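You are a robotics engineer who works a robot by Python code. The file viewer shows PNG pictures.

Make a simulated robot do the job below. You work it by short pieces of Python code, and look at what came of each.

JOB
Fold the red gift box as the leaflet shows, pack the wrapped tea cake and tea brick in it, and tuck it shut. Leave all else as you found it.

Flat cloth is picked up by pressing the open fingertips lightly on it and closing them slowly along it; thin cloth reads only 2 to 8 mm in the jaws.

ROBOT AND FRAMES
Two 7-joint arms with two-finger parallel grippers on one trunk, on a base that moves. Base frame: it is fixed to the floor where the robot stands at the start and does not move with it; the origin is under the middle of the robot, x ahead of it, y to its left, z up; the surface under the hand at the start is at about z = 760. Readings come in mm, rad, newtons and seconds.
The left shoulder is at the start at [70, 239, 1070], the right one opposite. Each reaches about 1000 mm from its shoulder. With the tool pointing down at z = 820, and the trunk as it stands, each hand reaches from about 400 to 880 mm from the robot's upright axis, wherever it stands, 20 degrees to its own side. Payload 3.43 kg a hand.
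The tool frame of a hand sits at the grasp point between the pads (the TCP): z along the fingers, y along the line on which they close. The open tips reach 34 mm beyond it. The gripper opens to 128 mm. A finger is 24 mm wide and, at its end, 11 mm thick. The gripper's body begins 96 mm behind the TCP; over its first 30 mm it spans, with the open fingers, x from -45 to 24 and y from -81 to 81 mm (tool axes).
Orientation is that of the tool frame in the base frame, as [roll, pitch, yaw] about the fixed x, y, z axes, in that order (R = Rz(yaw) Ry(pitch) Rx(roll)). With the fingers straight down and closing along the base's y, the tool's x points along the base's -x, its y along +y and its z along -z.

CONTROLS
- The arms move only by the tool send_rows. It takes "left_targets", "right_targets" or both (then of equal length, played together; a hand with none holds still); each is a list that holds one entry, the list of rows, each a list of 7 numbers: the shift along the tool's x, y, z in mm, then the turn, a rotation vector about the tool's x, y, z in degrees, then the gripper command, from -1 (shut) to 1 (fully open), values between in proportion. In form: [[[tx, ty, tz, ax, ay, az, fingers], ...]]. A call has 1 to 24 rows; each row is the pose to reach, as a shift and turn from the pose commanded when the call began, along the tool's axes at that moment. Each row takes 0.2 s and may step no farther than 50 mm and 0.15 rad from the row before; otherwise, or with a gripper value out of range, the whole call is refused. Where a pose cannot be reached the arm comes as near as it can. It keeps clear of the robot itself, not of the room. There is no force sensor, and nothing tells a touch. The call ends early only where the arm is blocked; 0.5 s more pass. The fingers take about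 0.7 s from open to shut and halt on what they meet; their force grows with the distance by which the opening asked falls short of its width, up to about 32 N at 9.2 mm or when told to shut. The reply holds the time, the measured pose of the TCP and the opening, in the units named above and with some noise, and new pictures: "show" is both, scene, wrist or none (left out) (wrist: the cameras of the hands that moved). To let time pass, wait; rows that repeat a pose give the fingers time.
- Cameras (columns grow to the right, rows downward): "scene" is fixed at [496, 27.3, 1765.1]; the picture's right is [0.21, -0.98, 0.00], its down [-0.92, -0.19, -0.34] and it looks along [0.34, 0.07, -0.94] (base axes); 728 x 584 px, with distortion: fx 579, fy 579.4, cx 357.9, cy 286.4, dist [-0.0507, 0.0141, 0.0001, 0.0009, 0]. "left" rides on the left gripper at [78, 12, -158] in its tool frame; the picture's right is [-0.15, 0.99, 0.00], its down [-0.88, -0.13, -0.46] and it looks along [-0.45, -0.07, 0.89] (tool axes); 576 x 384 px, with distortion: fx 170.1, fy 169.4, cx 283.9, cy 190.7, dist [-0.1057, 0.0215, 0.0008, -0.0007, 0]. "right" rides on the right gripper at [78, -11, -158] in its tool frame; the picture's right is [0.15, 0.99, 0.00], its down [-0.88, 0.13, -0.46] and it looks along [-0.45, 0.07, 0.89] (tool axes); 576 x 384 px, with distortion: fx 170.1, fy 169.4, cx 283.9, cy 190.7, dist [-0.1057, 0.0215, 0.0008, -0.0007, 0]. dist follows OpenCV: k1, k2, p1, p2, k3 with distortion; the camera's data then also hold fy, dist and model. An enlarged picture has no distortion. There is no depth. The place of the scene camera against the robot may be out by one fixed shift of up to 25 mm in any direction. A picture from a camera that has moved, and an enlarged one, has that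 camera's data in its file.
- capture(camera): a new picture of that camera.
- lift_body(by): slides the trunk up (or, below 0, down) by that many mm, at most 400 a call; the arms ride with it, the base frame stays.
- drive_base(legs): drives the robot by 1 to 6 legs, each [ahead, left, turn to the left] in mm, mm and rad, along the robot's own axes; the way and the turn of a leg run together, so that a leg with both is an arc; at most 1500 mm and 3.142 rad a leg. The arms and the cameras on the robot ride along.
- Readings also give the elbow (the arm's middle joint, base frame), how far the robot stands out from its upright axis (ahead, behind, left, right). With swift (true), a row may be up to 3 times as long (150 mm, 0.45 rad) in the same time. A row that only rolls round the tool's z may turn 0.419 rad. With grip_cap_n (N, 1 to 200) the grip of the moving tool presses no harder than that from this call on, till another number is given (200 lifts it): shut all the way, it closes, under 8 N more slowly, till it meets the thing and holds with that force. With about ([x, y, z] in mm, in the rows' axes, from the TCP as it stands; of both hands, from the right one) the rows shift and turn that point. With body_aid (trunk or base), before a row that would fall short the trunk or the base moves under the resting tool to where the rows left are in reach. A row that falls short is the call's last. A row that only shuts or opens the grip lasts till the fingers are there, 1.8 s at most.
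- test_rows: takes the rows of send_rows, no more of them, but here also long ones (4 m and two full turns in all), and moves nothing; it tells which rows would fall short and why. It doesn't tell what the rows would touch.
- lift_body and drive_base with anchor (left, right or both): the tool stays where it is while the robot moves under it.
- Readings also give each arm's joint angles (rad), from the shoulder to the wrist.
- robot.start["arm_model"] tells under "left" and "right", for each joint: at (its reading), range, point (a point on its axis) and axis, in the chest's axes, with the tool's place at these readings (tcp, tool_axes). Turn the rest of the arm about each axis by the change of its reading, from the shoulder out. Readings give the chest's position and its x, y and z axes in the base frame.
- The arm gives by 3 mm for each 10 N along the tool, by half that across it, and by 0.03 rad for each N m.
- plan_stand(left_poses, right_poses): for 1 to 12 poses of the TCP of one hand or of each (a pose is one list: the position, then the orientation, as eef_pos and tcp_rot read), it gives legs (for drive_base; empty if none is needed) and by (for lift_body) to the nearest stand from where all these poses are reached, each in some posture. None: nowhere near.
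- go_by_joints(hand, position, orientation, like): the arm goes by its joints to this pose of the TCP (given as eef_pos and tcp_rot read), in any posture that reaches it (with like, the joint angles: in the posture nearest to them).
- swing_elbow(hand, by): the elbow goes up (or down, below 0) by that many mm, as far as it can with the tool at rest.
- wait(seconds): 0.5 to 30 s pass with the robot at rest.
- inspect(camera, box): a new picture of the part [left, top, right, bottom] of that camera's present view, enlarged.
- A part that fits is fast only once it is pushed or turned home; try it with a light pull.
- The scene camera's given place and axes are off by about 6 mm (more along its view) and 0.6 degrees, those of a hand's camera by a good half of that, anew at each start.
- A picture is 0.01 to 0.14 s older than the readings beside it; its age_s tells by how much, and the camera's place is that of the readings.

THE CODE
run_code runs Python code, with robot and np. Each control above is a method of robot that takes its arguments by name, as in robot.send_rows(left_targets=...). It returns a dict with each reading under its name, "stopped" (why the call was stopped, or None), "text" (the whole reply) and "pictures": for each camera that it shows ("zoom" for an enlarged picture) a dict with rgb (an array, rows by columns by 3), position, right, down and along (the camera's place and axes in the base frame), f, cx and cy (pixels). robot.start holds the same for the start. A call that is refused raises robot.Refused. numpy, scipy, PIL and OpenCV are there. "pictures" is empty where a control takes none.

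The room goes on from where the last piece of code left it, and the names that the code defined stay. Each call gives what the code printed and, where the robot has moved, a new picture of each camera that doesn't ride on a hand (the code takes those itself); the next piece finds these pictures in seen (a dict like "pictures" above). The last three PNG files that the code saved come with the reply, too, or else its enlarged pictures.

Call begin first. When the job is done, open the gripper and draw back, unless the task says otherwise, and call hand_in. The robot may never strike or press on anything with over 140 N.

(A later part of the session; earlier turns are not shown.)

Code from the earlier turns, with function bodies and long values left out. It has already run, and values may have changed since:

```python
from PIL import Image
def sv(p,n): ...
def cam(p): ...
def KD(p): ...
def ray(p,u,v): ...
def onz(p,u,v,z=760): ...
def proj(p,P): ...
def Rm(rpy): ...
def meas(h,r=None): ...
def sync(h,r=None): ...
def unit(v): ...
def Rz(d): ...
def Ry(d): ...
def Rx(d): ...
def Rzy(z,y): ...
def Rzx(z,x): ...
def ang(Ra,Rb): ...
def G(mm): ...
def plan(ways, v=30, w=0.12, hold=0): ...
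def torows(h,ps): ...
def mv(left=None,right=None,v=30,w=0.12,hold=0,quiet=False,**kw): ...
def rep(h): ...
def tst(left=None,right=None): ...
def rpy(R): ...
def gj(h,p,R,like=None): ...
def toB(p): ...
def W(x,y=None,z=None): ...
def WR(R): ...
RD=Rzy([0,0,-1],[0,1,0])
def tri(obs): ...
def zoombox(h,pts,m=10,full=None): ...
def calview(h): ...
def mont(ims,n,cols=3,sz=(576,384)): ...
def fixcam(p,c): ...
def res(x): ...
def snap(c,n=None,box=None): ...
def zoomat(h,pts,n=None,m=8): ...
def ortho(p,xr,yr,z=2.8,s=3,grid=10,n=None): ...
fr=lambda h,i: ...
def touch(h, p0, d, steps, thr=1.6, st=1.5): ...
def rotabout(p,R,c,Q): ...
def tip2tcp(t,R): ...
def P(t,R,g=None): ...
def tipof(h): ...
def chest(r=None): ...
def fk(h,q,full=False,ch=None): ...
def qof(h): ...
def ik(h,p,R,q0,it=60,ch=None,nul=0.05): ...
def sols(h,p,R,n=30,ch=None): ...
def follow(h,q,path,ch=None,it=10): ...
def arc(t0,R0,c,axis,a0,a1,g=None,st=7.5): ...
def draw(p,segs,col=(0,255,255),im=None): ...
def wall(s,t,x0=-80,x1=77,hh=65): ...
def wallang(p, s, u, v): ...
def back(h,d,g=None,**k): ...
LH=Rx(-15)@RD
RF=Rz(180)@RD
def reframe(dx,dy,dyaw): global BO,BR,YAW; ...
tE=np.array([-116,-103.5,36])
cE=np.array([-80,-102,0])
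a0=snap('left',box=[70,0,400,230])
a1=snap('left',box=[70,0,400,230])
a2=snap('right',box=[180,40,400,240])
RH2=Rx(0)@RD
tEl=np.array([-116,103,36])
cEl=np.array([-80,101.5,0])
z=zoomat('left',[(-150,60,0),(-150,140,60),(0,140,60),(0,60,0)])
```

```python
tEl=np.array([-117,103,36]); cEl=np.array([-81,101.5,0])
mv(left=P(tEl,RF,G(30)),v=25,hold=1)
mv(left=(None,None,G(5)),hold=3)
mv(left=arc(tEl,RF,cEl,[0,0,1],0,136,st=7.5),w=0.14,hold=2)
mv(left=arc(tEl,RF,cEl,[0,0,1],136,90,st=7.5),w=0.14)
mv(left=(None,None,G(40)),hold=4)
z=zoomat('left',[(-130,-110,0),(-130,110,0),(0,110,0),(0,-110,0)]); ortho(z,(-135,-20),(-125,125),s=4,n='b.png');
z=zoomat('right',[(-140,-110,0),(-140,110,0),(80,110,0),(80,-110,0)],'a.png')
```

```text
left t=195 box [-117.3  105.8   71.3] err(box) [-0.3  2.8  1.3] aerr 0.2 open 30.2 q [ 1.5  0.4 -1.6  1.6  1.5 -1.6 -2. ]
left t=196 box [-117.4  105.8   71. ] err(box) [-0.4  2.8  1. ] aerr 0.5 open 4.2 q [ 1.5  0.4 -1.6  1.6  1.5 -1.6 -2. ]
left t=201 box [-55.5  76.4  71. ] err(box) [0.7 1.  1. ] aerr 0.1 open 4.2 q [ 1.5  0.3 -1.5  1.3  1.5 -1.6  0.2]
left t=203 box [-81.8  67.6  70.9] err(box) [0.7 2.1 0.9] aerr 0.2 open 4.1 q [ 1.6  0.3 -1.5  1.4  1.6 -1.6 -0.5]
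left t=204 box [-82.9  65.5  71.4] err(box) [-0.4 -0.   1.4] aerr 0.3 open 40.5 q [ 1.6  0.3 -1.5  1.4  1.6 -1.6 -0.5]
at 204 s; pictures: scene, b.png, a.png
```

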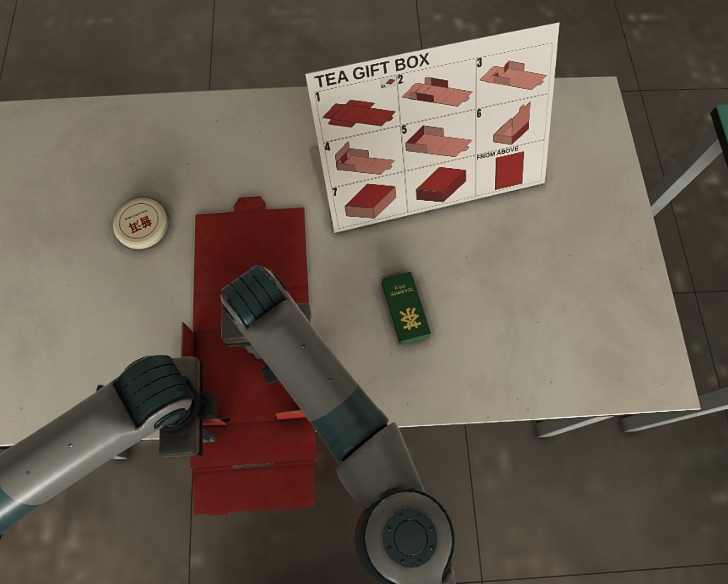

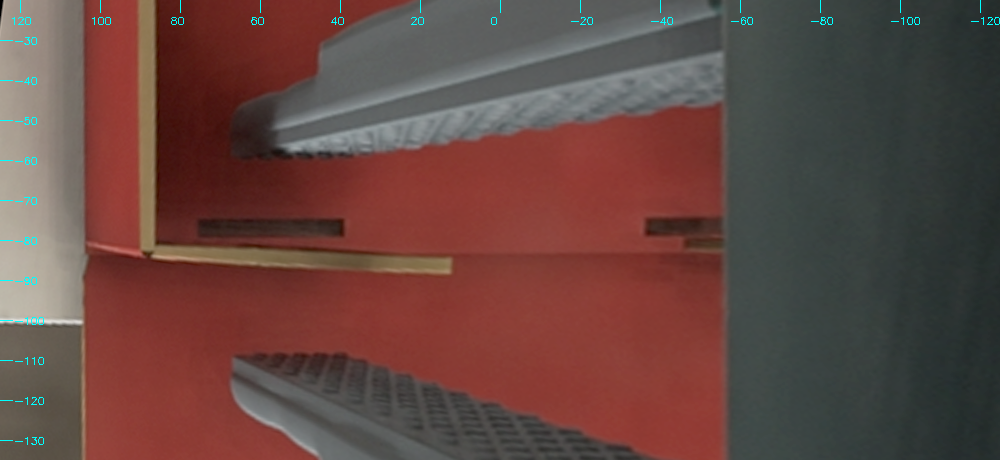

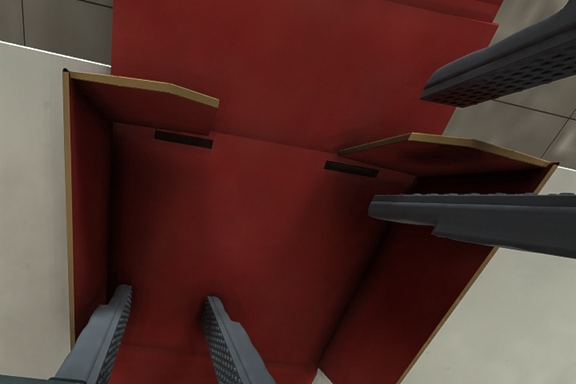

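```python
mv(left=(None,None,G(5)),hold=3,quiet=True)
mv(left=arc(tEl,RF,cEl,[0,0,1],90,138,st=7.5),w=0.14,hold=2)
mv(left=arc(tEl,RF,cEl,[0,0,1],138,90,st=7.5),w=0.14)
mv(left=(None,None,G(40)),hold=4)
z=zoomat('left',[(-130,-110,0),(-130,110,0),(0,110,0),(0,-110,0)]); ortho(z,(-135,-20),(-125,125),s=4,n='b.png');
back('left',75)
RB=lambda th: Ry(-th)@Rz(-90)@RD
YB=25
H1=np.array([-83.3,0,2.8])
t40=np.array([-135,YB,-13.]); 
up=arc(t40,RB(96),H1,[0,1,0],0,90,st=10)
app=[P((-150,170,110),RB(30)),P((-150,170,60),RB(70)),P((-150,170,-20),RB(96)),P((-140,YB,-20),RB(96))]
tst(left=app+up)
q=follow('left',qof('left'),app+up)
```

```text
left t=207 box [-55.1  77.5  71.2] err(box) [0.1 1.2 1.2] aerr 0.4 open 5.2 q [ 1.5  0.3 -1.5  1.3  1.5 -1.6  0.2]
left t=209 box [-82.8  66.1  69.7] err(box) [-0.3  0.6 -0.3] aerr 0.4 open 4.7 q [ 1.6  0.3 -1.5  1.4  1.5 -1.6 -0.5]
left t=211 box [-83.   66.4  69.9] err(box) [-0.5  0.9 -0.1] aerr 0.4 open 39.7 q [ 1.6  0.3 -1.5  1.4  1.5 -1.6 -0.5]
left t=212 box [-81.4  68.5 145.5] err(box) [1.1 3.  0.5] aerr 0.4 open 39.7 q [ 1.6  0.3 -1.5  1.4  1.6 -1.7 -0.5]
every row is in reach
    [1.64, 0.73, -1.55, 2.17, 1.14, -1.52, -0.13] e 0.000 elbow [-363.8  498.7  332.1] wrist [-284.9  170.   343.9]
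    [1.28, 0.75, -1.79, 2.43, -0.1, -1.67, 0.15] e 0.000 elbow [-383.9  504.1  201.5] wrist [-403.7  170.   152.4]
    [0.88, 0.69, -1.85, 2.06, -0.94, -1.61, 0.3] e 0.000 elbow [-437.3  483.7   77. ] wrist [-418.5  170.   -48.2]
    [0.76, 0.36, -1.67, 1.9, -0.95, -1.61, 0.09] e 0.000 elbow [-419.7  358.7    6. ] wrist [-408.5   25.   -48.2]
    [0.72, 0.37, -1.49, 2.04, -0.75, -1.57, -0.12] e 0.000 elbow [-430.3  361.9   -2.2] wrist [-406.3   25.    15.1]
    [0.69, 0.35, -1.33, 2.13, -0.53, -1.62, -0.3] e 0.000 elbow [-432.2  352.3   -7.7] wrist [-399.3   25.    71. ]
    [0.7, 0.3, -1.18, 2.18, -0.31, -1.71, -0.44] e 0.000 elbow [-422.   334.8   -5. ] wrist [-382.6   25.   124.8]
    [0.75, 0.25, -1.06, 2.17, -0.08, -1.83, -0.52] e 0.000 elbow [-401.9  315.8    8.3] wrist [-356.9   25.   175. ]
    [0.83, 0.21, -0.97, 2.12, 0.16, -1.94, -0.54] e 0.000 elbow [-376.3  301.3   32.3] wrist [-322.8   25.   219.9]
    [0.95, 0.21, -0.95, 2.02, 0.43, -1.99, -0.48] e 0.011 elbow [-345.2  301.5   74.1] wrist [-281.5   25.   258.2]
    [1.09, 0.23, -0.99, 1.88, 0.71, -1.98, -0.41] e 0.000 elbow [-317.9  309.2  125.6] wrist [-234.1   25.   288.7]
    [1.21, 0.24, -1.04, 1.7, 0.96, -1.93, -0.4] e 0.000 elbow [-299.6  310.   171.4] wrist [-182.2   25.   310.5]
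    [1.31, 0.22, -1.11, 1.49, 1.17, -1.89, -0.46] e 0.000 elbow [-286.7  301.9  212.2] wrist [-127.3   25.   323. ]
at 212 s; pictures: scene, b.png
```

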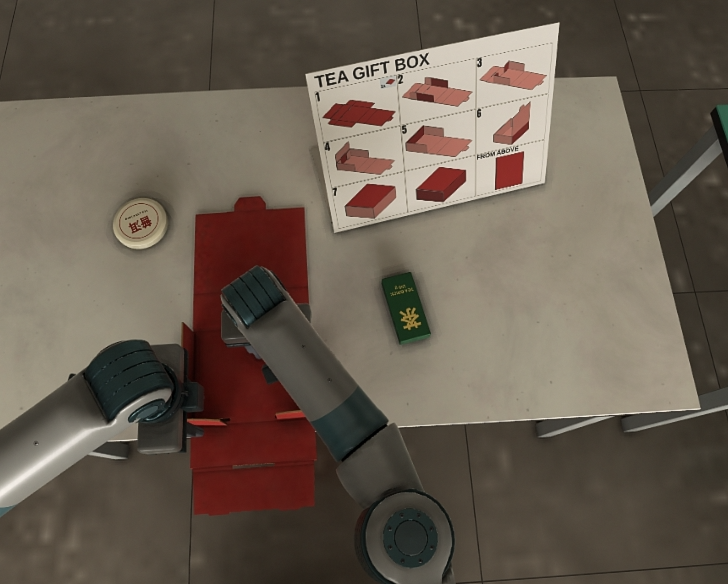

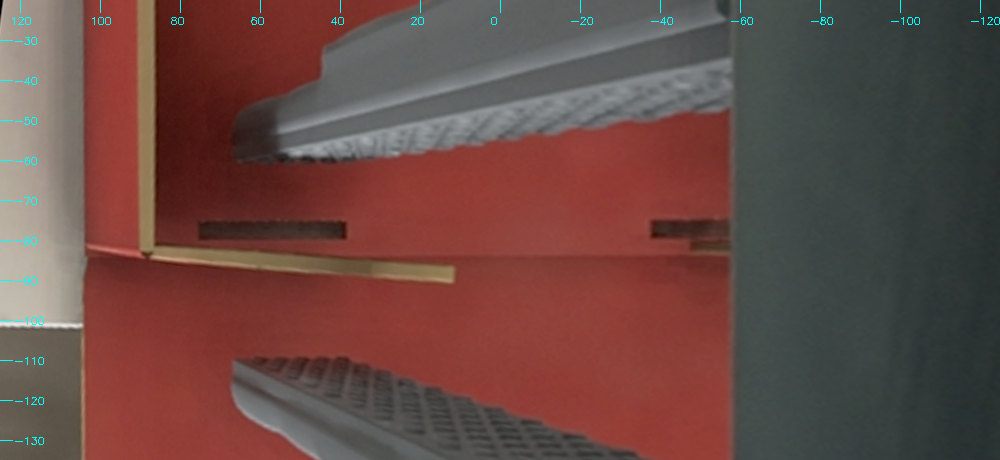

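```python
t90=arc(tEl,RF,cEl,[0,0,1],80,90)[-1]
mv(left=(t90[0],t90[1],G(30)),hold=1); sync('left')
mv(left=(t90[0],t90[1],G(5)),hold=3,quiet=True)
mv(left=arc(tEl,RF,cEl,[0,0,1],90,141,st=7.5),w=0.14,hold=2)
mv(left=arc(tEl,RF,cEl,[0,0,1],141,96,st=7.5),w=0.14)
mv(left=(None,None,G(40)),hold=4)
z=zoomat('left',[(-130,-110,0),(-130,110,0),(0,110,0),(0,-110,0)]); ortho(z,(-135,-20),(-125,125),s=4,n='b.png');
```

```text
left t=213 box [-82.5  67.7  69.9] err(box) [-0.   2.2 -0.1] aerr 0.3 open 30.2 q [ 1.6  0.3 -1.5  1.4  1.5 -1.6 -0.5]
left t=216 box [-54.1  77.2  69.8] err(box) [-0.1 -0.5 -0.2] aerr 0.3 open 5.5 q [ 1.6  0.3 -1.5  1.2  1.6 -1.6  0.3]
left t=218 box [-79.   66.   72.3] err(box) [-0.2  0.4  2.3] aerr 0.2 open 5.1 q [ 1.6  0.3 -1.5  1.4  1.5 -1.6 -0.4]
left t=219 box [-77.7  64.9  70.4] err(box) [ 1.  -0.6  0.4] aerr 0.1 open 40.5 q [ 1.6  0.3 -1.5  1.3  1.5 -1.6 -0.4]
at 219 s; pictures: scene, b.png
```

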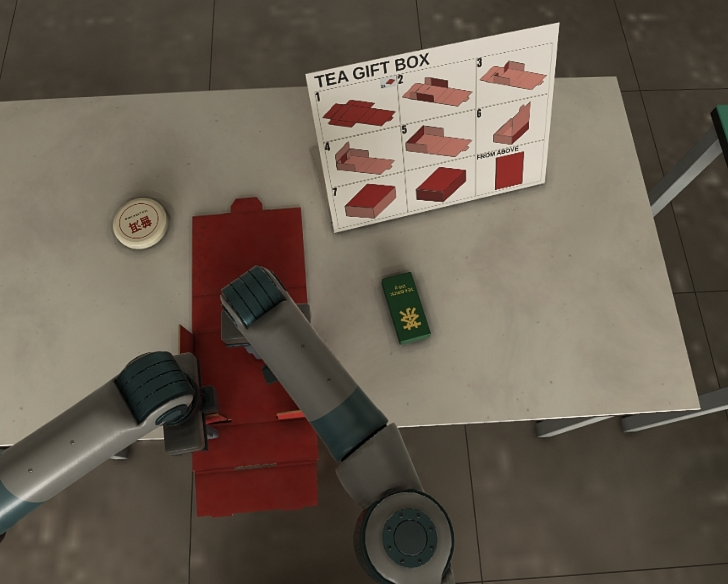

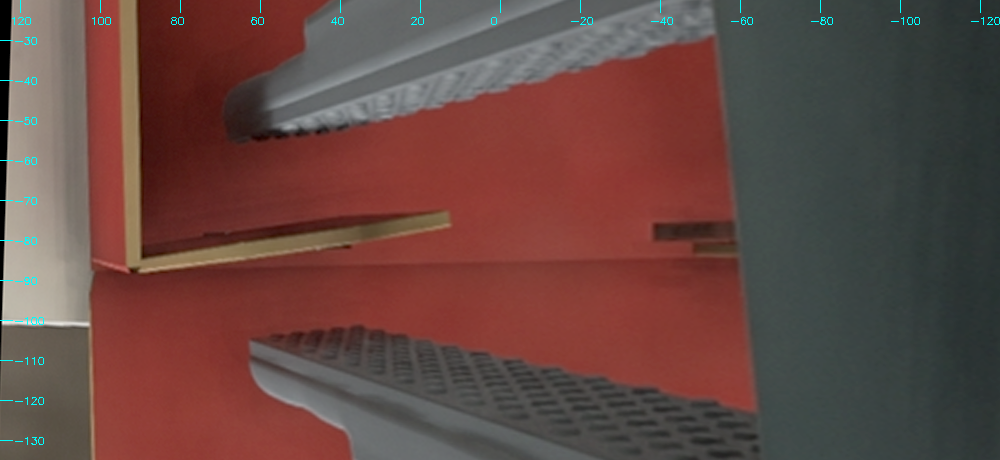

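```python
mv(left=(None,None,G(5)),hold=3,quiet=True)
cEl2=np.array([-83.5,101,0]); tEl2=np.array([-119.5,102.5,36])
mv(left=arc(tEl2,RF,cEl2,[0,0,1],96,89,st=3.5),w=0.14,hold=1)
mv(left=(None,None,G(40)),hold=4)
z=zoomat('left',[(-130,-110,0),(-130,110,0),(0,110,0),(0,-110,0)]); ortho(z,(-135,-20),(-125,125),s=4,n='b.png');
back('left',75)
z=zoomat('right',[(-160,-110,0),(-160,110,0),(80,110,0),(80,-110,0)]); ortho(z,(-160,60),(-135,135),s=3.5,n='a.png');
z=zoomat('left',[(-130,-110,0),(-130,110,60),(80,110,60),(80,-110,0)]); ortho(z,(-120,90),(-125,125),z=67,s=4,n='c.png');
```

```text
left t=221 box [-83.6  65.   71.1] err(box) [ 2.  -0.1  1.1] aerr 0.1 open 4.4 q [ 1.5  0.3 -1.5  1.4  1.5 -1.6 -0.5]
left t=222 box [-84.1  65.   70.7] err(box) [ 1.5 -0.   0.7] aerr 0.2 open 40.2 q [ 1.5  0.3 -1.5  1.4  1.5 -1.6 -0.5]
left t=223 box [-85.1  62.7 147.3] err(box) [ 0.5 -2.3  2.3] aerr 0.2 open 40.2 q [ 1.7  0.3 -1.5  1.4  1.6 -1.7 -0.5]
at 223 s; pictures: scene, b.png, a.png, c.png
```

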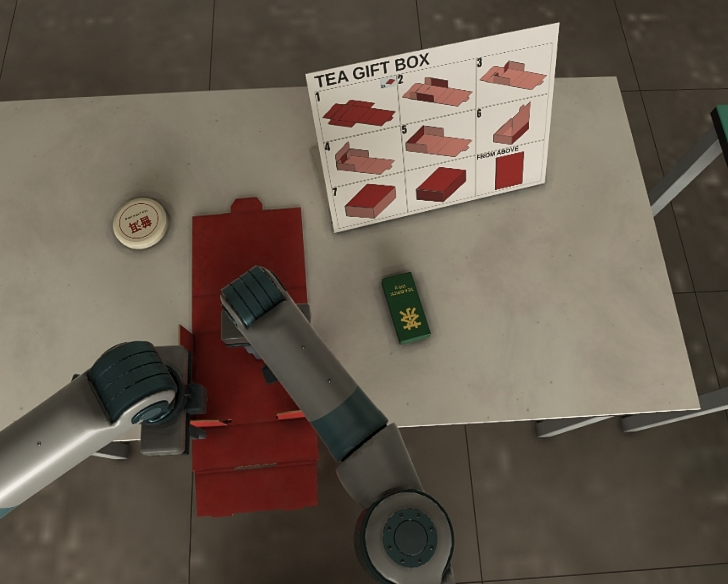

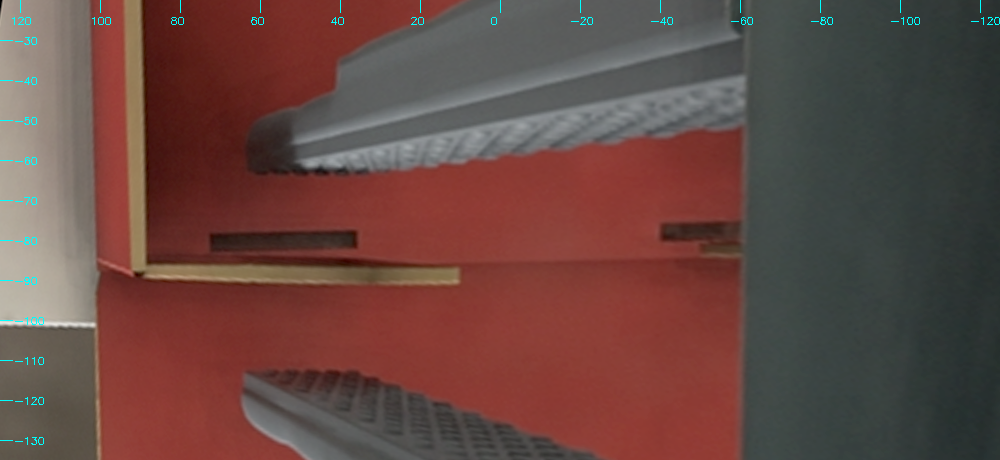

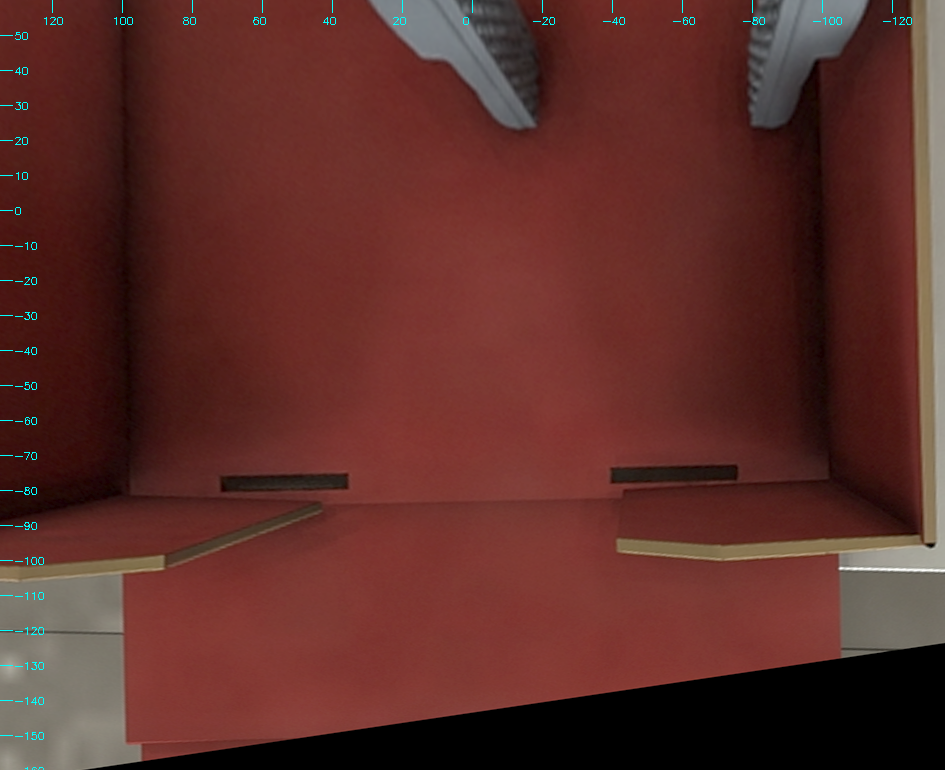

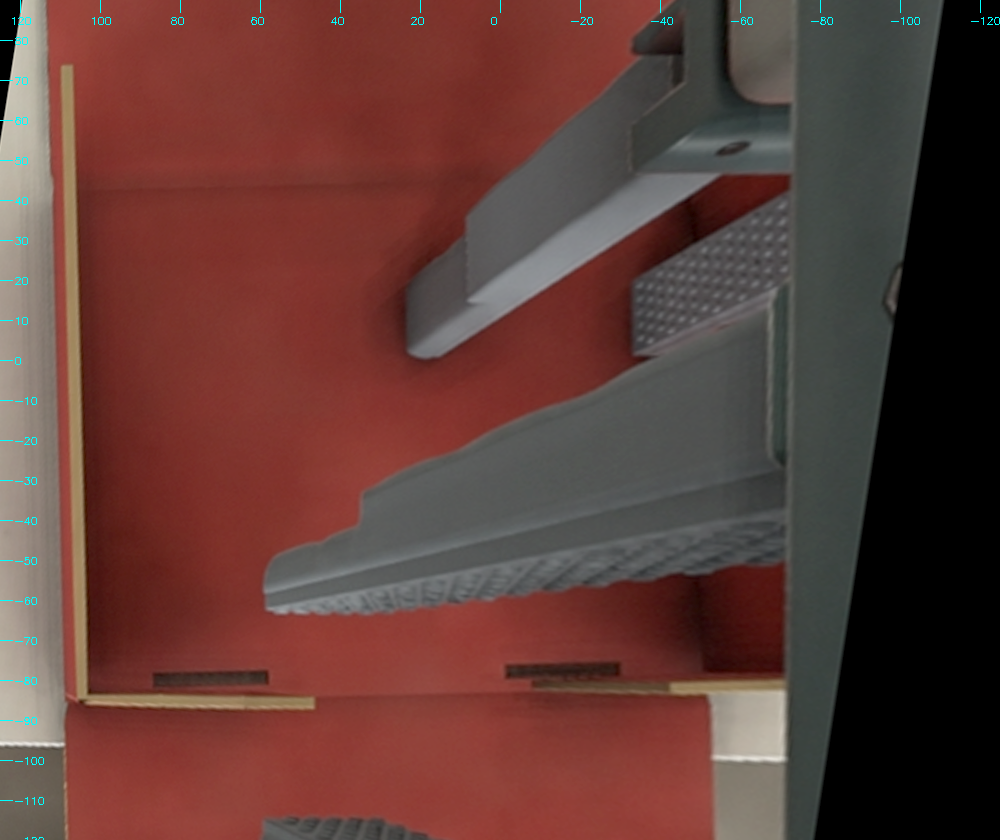

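```python
reframe(-1.2,-0.4,1.25)
t40=np.array([-135,YB,-13.])
app=[P((-150,170,110),RB(30),-1),P((-150,170,60),RB(70)),P((-150,170,-24),RB(96)),P((-138,YB,-24),RB(96))]
mv(left=app,v=35,w=0.14,hold=1); sync('left')
snap('left','a.png')
mv(left=P(t40,RB(96)),v=6)
mv(left=arc(t40,RB(96),H1,[0,1,0],0,45,st=5),w=0.14)
snap('left','b.png'); snap('right','c.png'); rep('right')
```

```text
left t=228 box [-171.5   24.7  -25.1] err(box) [ 0.3 -0.3  2.5] aerr 0.4 open 0.0 q [ 0.9  0.3 -1.8  1.9 -0.9 -1.8  0.2]
left t=228 box [-168.6   25.2  -17.9] err(box) [ 0.2  0.2 -1.3] aerr 0.3 open 0.0 q [ 0.9  0.3 -1.8  1.9 -0.9 -1.7  0.1]
left t=231 box [-158.8   24.5   48.5] err(box) [-1.3 -0.5 -1.1] aerr 0.5 open 0.0 q [ 1.   0.3 -1.3  2.1  0.2 -1.9 -0.2]
right t=231 box [ 33.9 -48.1  37. ] err(box) [-4.3 -2.7  2. ] aerr 0.4 open 59.9 q [ 1.5 -0.  -1.5  0.6  1.5 -1.6  0.6]
at 231 s; pictures: scene, a.png, b.png, c.png
```

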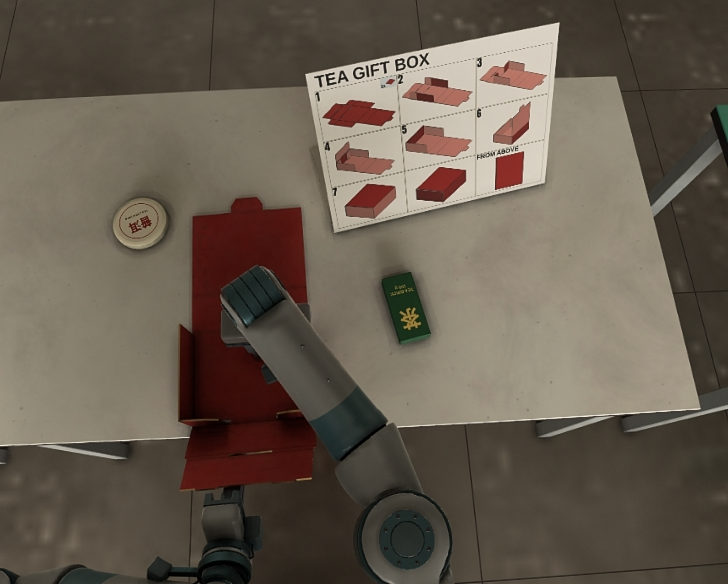

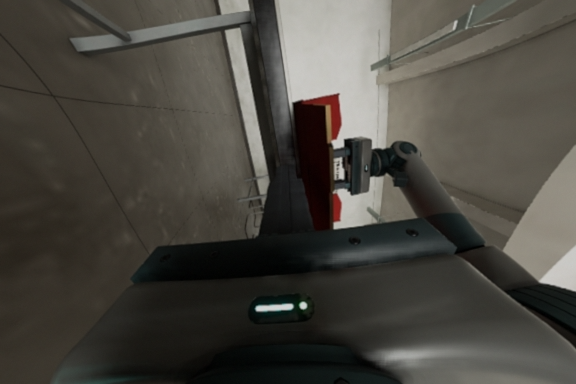

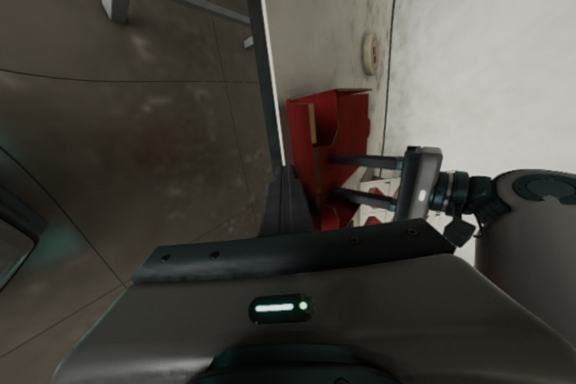

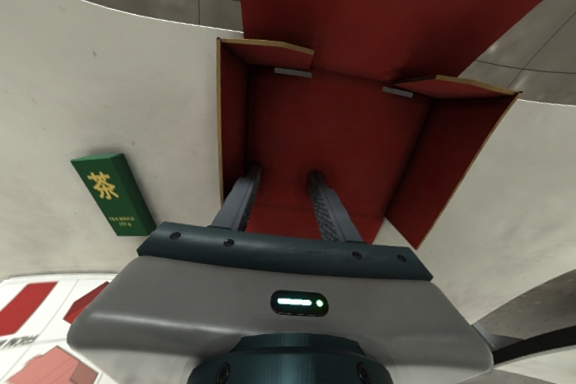

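```python
z=zoomat('right',[(-160,-110,0),(-160,110,0),(80,110,0),(80,-110,0)]); ortho(z,(-160,60),(-135,135),s=3.5,n='a.png');
z=snap('left','b.png',[240,70,420,240])
z=snap('scene','c.png',[160,300,340,500])
```

```text
at 231 s; pictures: a.png, b.png, c.png
```

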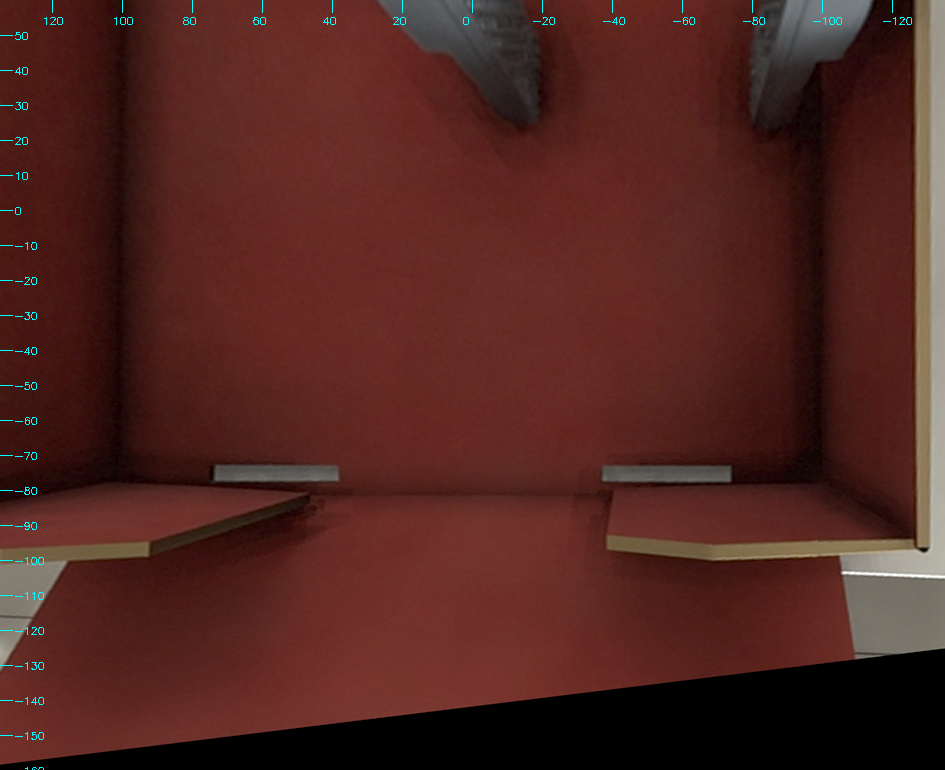

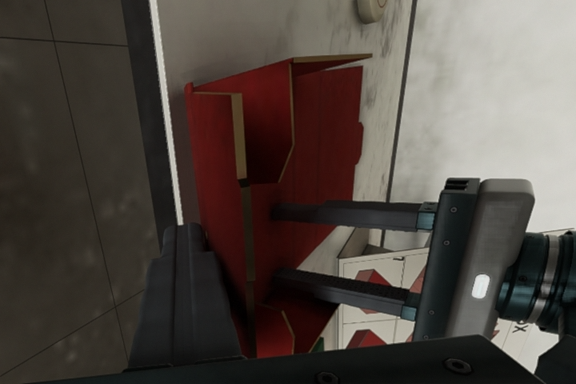

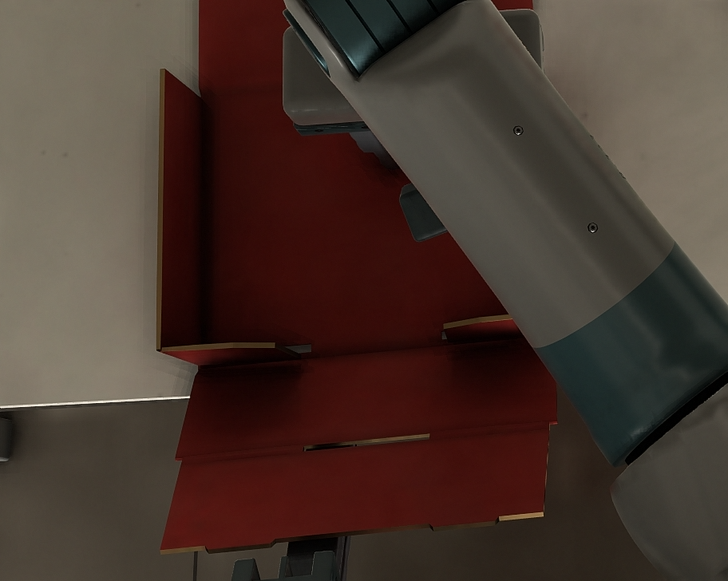

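```python
mv(left=arc(t40,RB(96),H1,[0,1,0],45,86,st=5),w=0.14,hold=1)
print(tipof('left'))
z=zoomat('right',[(-160,-110,0),(-160,110,0),(80,110,0),(80,-110,0)],'a.png'); 
z=snap('left',None,[200,40,440,240])
prof=lambda y:[(-83.3,y,2.8),(-83.3,y,145)]
Image.fromarray(draw(z,[prof(102),wall(1,90)])).save('b.png')
z=snap('scene','c.png',[160,300,340,500])
```

```text
left t=234 box [-108.    23.3   85.4] err(box) [ 0.6 -1.7 -1.4] aerr 0.2 open 0.0 q [ 1.4  0.3 -1.3  1.6  1.2 -1.8 -0.3]
[-102.    23.3   51.9]
at 234 s; pictures: scene, a.png, b.png, c.png
```

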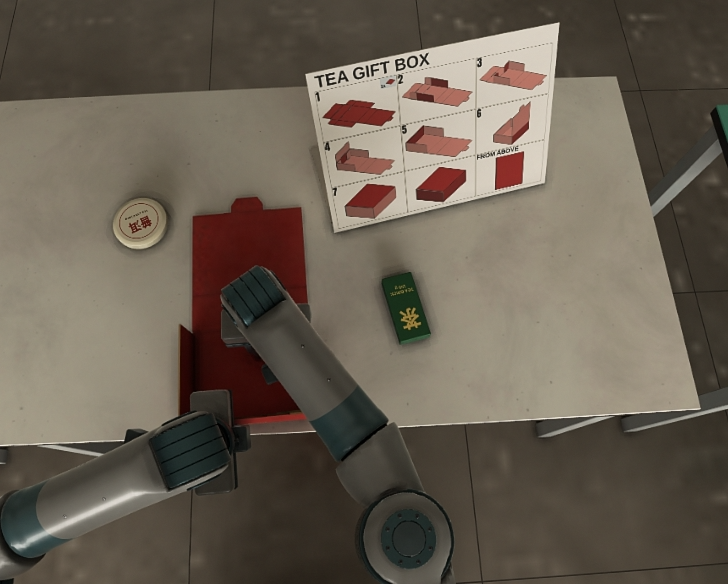

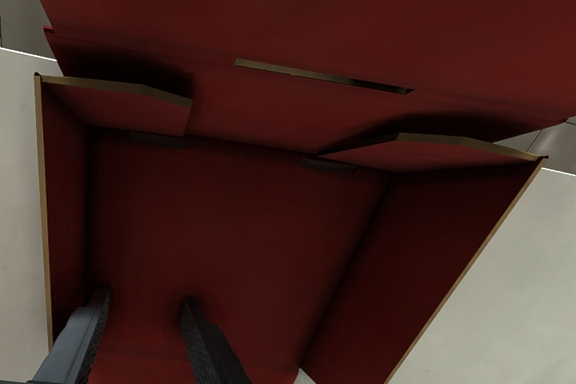

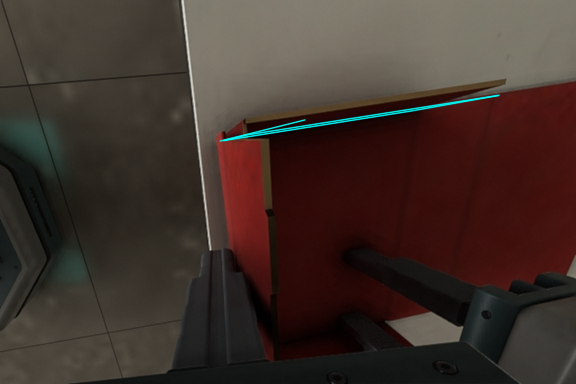

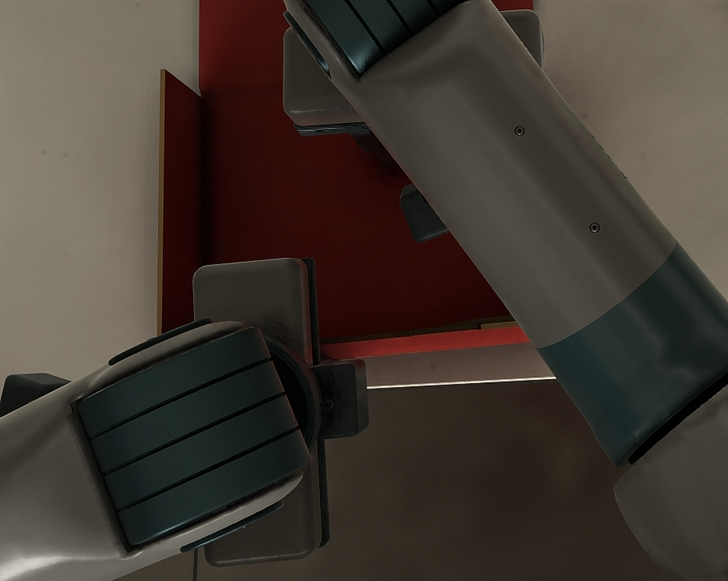

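```python
mv(left=arc(t40,RB(96),H1,[0,1,0],86,91,st=2.5),w=0.14,hold=1)
z=zoomat('right',[(-160,-110,0),(-160,110,0),(80,110,0),(80,-110,0)],'a.png'); 
mv(left=arc(t40,RB(96),H1,[0,1,0],91,42,st=7),w=0.14,hold=1)
back('left',100)
z=snap('left',None,[200,60,440,240])
fw=lambda t,y,L=139:[(-83.3,y,2.8),(-83.3-L*np.cos(np.radians(t)),y,2.8+L*np.sin(np.radians(t)))]
Image.fromarray(draw(z,[fw(t,96) for t in(45,60)])).save('b.png')
z=zoomat('right',[(-160,-110,0),(-160,110,70),(80,110,70),(80,-110,70)]); ortho(z,(-120,90),(-125,125),z=67,s=4,n='c.png');
```

```text
left t=234 box [-100.3   22.5   86.5] err(box) [ 0.8 -2.5 -2.1] aerr 0.4 open 0.0 q [ 1.4  0.2 -1.3  1.5  1.3 -1.8 -0.4]
left t=236 box [-159.6   24.2   41.8] err(box) [ 0.2 -0.8 -3.8] aerr 0.3 open 0.0 q [ 1.3  0.3 -1.7  2.2  0.3 -1.8  0.2]
left t=238 box [-241.1   24.6  104.6] err(box) [-0.4 -0.4  0.2] aerr 0.5 open 0.0 q [ 1.5  0.2 -1.7  2.4  0.5 -2.   0.4]
at 238 s; pictures: scene, a.png, b.png, c.png
```

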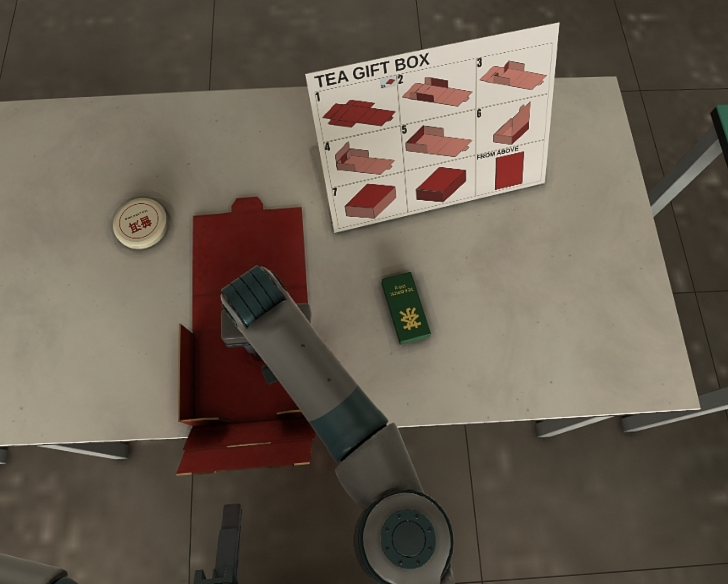

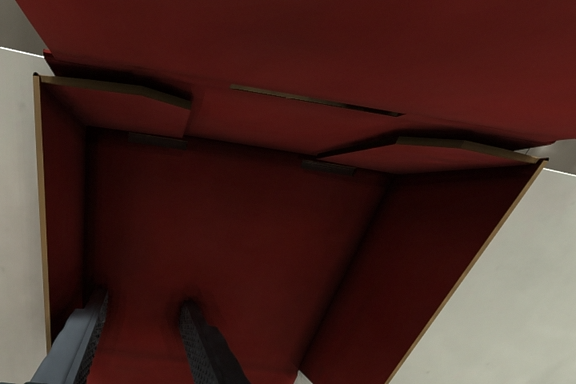

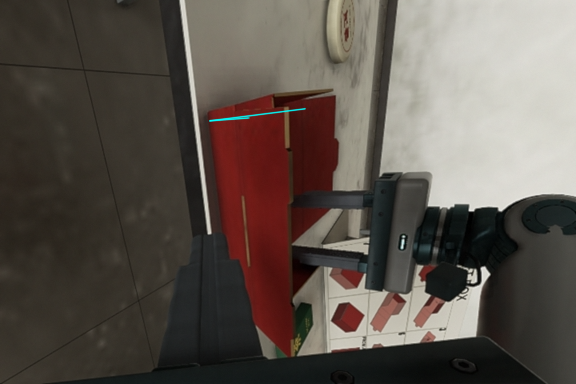

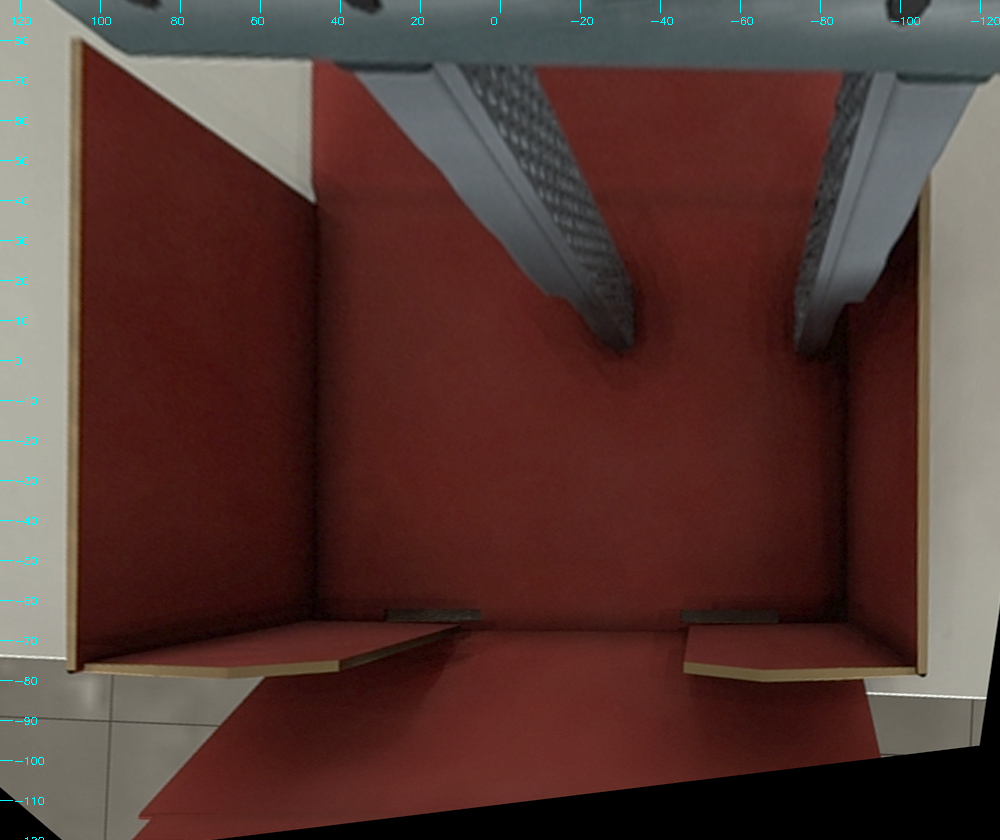

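```python
mv(left=[P((-230,100,140),RB(45)),P((-40,130,120),RB(0)),P((-40,130,52),RB(0))],v=35,w=0.14,hold=1); sync('left')
mv(left=P((-40,112,52),RB(0)),v=5,hold=1)
mv(left=P((-40,135,52),RB(0)),v=8,hold=1)
z=zoomat('right',[(-160,-110,0),(-160,110,70),(80,110,70),(80,-110,70)]); ortho(z,(-120,90),(-125,125),z=67,s=4,n='c.png');
z=zoomat('left',[(-130,-110,0),(-130,110,60),(80,110,60),(80,-110,0)],'a.png')
```

```text
left t=241 box [-37.6 128.5  83.7] err(box) [ 2.4 -1.5 -2.3] aerr 0.4 open 0.0 q [ 1.6  0.4 -1.6  1.2  1.6 -1.5 -0.7]
left t=243 box [-40.4 112.3  87.8] err(box) [-0.4  0.3  1.8] aerr 0.4 open 0.0 q [ 1.6  0.3 -1.6  1.2  1.6 -1.5 -0.7]
left t=244 box [-40.1 133.9  87.2] err(box) [-0.1 -1.1  1.2] aerr 0.3 open 0.0 q [ 1.6  0.4 -1.6  1.3  1.6 -1.6 -0.7]
at 244 s; pictures: scene, c.png, a.png
```

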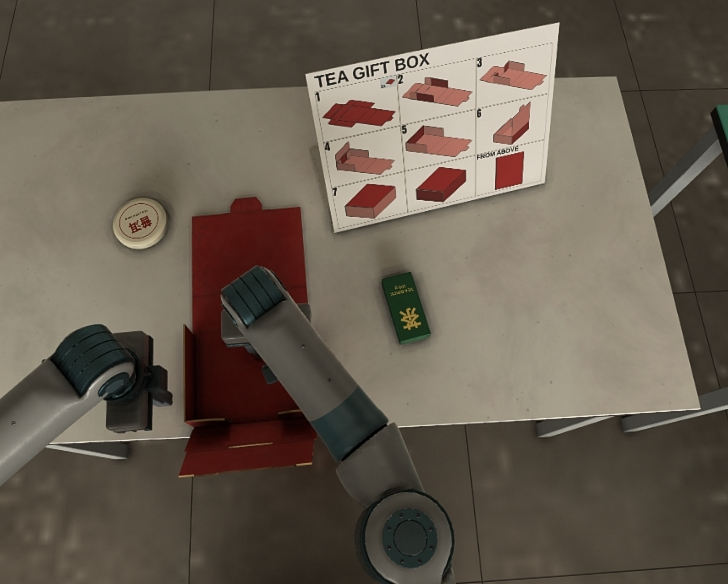

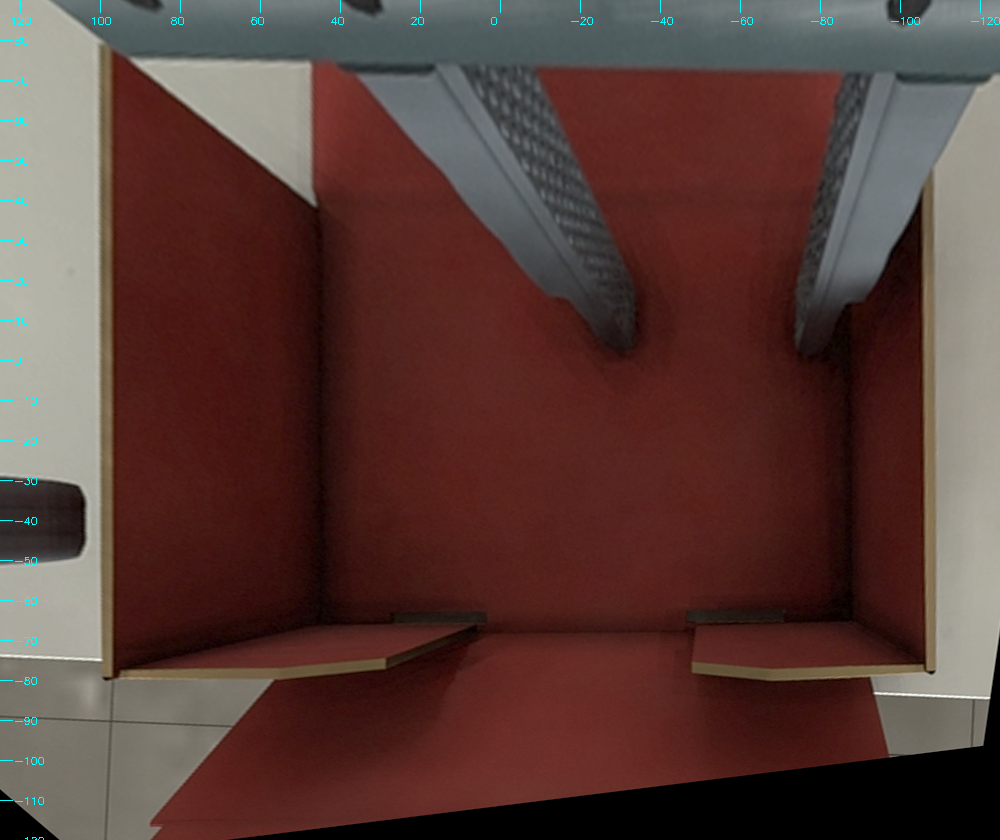

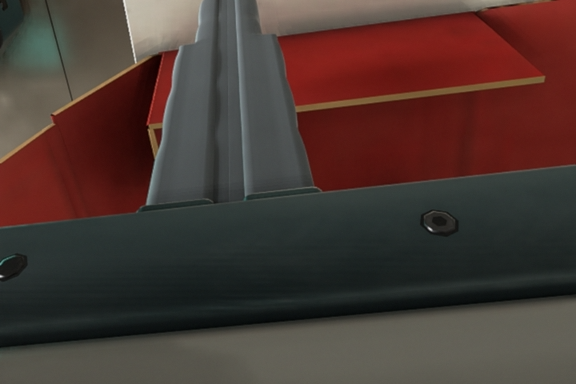

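```python
reframe(0.5,-2.0,0.6)
YB=32
def yt(th): return np.array([np.cos(np.radians(th)),0,np.sin(np.radians(th))])
def byback(x,z,th,g): # pose from the back corner of the pushing finger
    return P(np.array([x,YB,z])-(g/2+10)*yt(th),RB(th),G(g))
def bypad(x,z,th,g):
    return P(np.array([x,YB,z])-(g/2)*yt(th),RB(th),G(g))
pre=[P((-60,140,160),RB(10),-1),P((-215,100,170),RB(45),-1),byback(-200,105,58,0),byback(-172,78,58,0)]
push=[byback(-152,99,55,0),byback(-130,111,50,10),byback(-105,117,45,25),byback(-80,116,42,42),byback(-58,109,40,58)]
tst(left=pre+push)
mv(left=pre,v=35,w=0.14,hold=1); sync('left')
snap('left','a.png',[200,60,440,240])
mv(left=push,v=8,hold=1)
snap('left','b.png',[200,60,440,240]); snap('right','c.png')
```

```text
every row is in reach
left t=247 box [-206.9   31.7   88.7] err(box) [-0.8 -0.3  1.2] aerr 0.4 open 0.0 q [ 1.8  0.2 -2.1  2.3  0.6 -1.8  0.7]
left t=251 box [-110.5   30.3  111.7] err(box) [-0.8 -1.7  1.7] aerr 0.6 open 58.8 q [ 1.8  0.3 -1.9  2.   1.  -1.3  0.3]
at 251 s; pictures: scene, a.png, b.png, c.png
```

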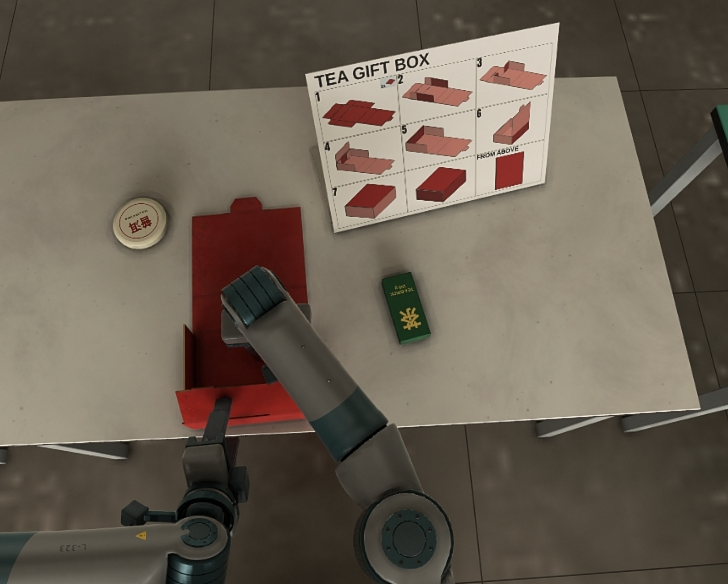

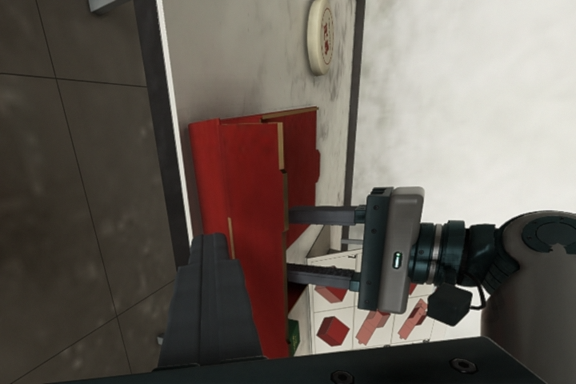

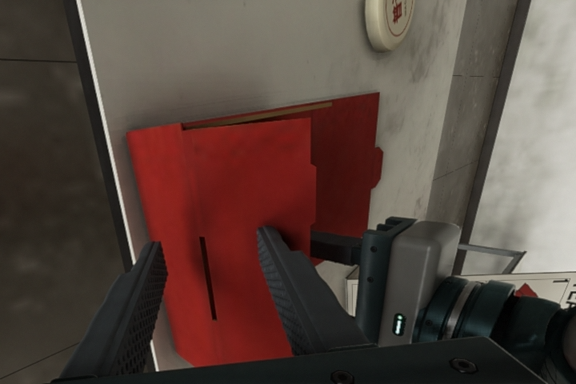

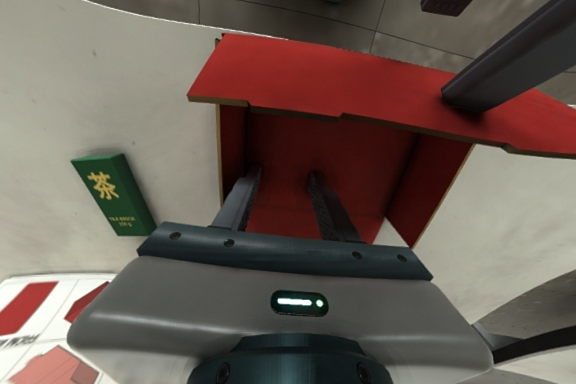

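```python
seq1=[bypad(-55,101,40,58),bypad(-44,95.4,39,58),bypad(-36,85.4,29,58),bypad(-32.5,72.5,19,58)]
seq2=[bypad(-33.3,60.6,18,57),bypad(-37,49,14,52),bypad(-43.7,39.2,10,44),bypad(-52.6,31.4,5,35),bypad(-63,26,2,24),bypad(-74,24,0,12.5)]
tst(left=seq1+seq2)
mv(left=seq1,v=6,w=0.06,hold=1)
snap('left','a.png',[200,60,440,240]); snap('right','b.png',[170,0,530,240]);
```

```text
every row is in reach
left t=254 box [-71.4  30.   96.4] err(box) [-0.4 -2.   1.2] aerr 0.4 open 58.4 q [ 1.8  0.3 -1.9  1.6  1.5 -1.2 -0.2]
at 253 s; pictures: scene, a.png, b.png
```

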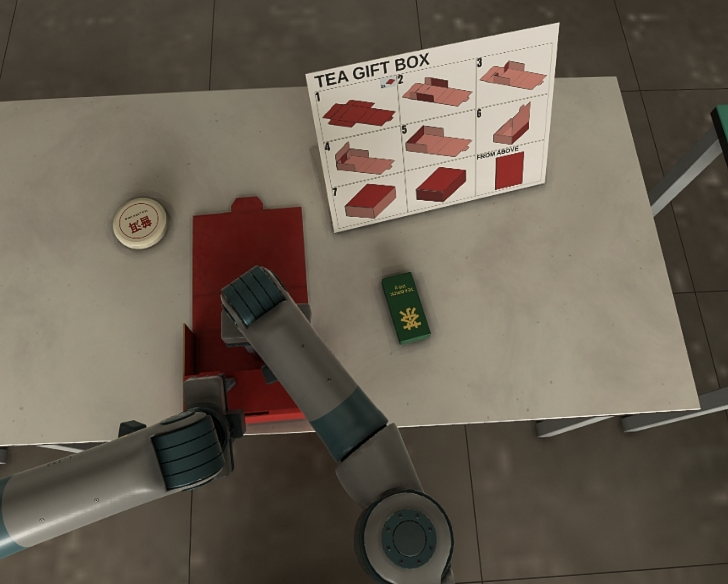

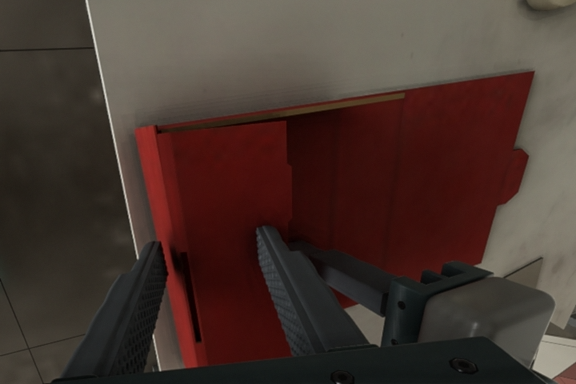

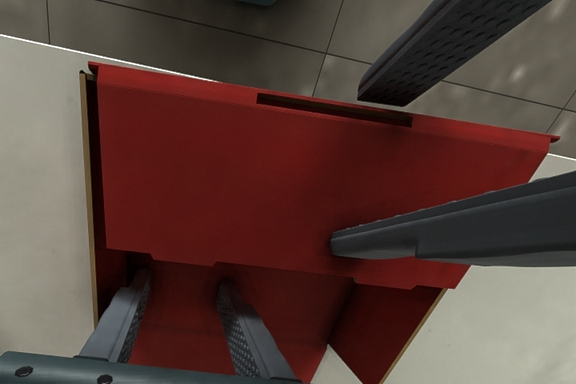

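```python
mv(left=seq2[:4],v=5,w=0.06,hold=2)
snap('left','a.png',[220,80,400,240]); snap('right','b.png',[170,0,530,240]); rep('right')
```

```text
left t=256 box [-71.8  31.   65. ] err(box) [ 1.2 -1.   1.3] aerr 0.6 open 35.0 q [ 1.7  0.2 -1.8  1.4  1.7 -1.3 -0.4]
right t=256 box [ 34.  -47.3  36. ] err(box) [-3.3 -3.5  1. ] aerr 0.3 open 59.8 q [ 1.5  0.  -1.5  0.6  1.4 -1.6  0.6]
at 256 s; pictures: scene, a.png, b.png
```

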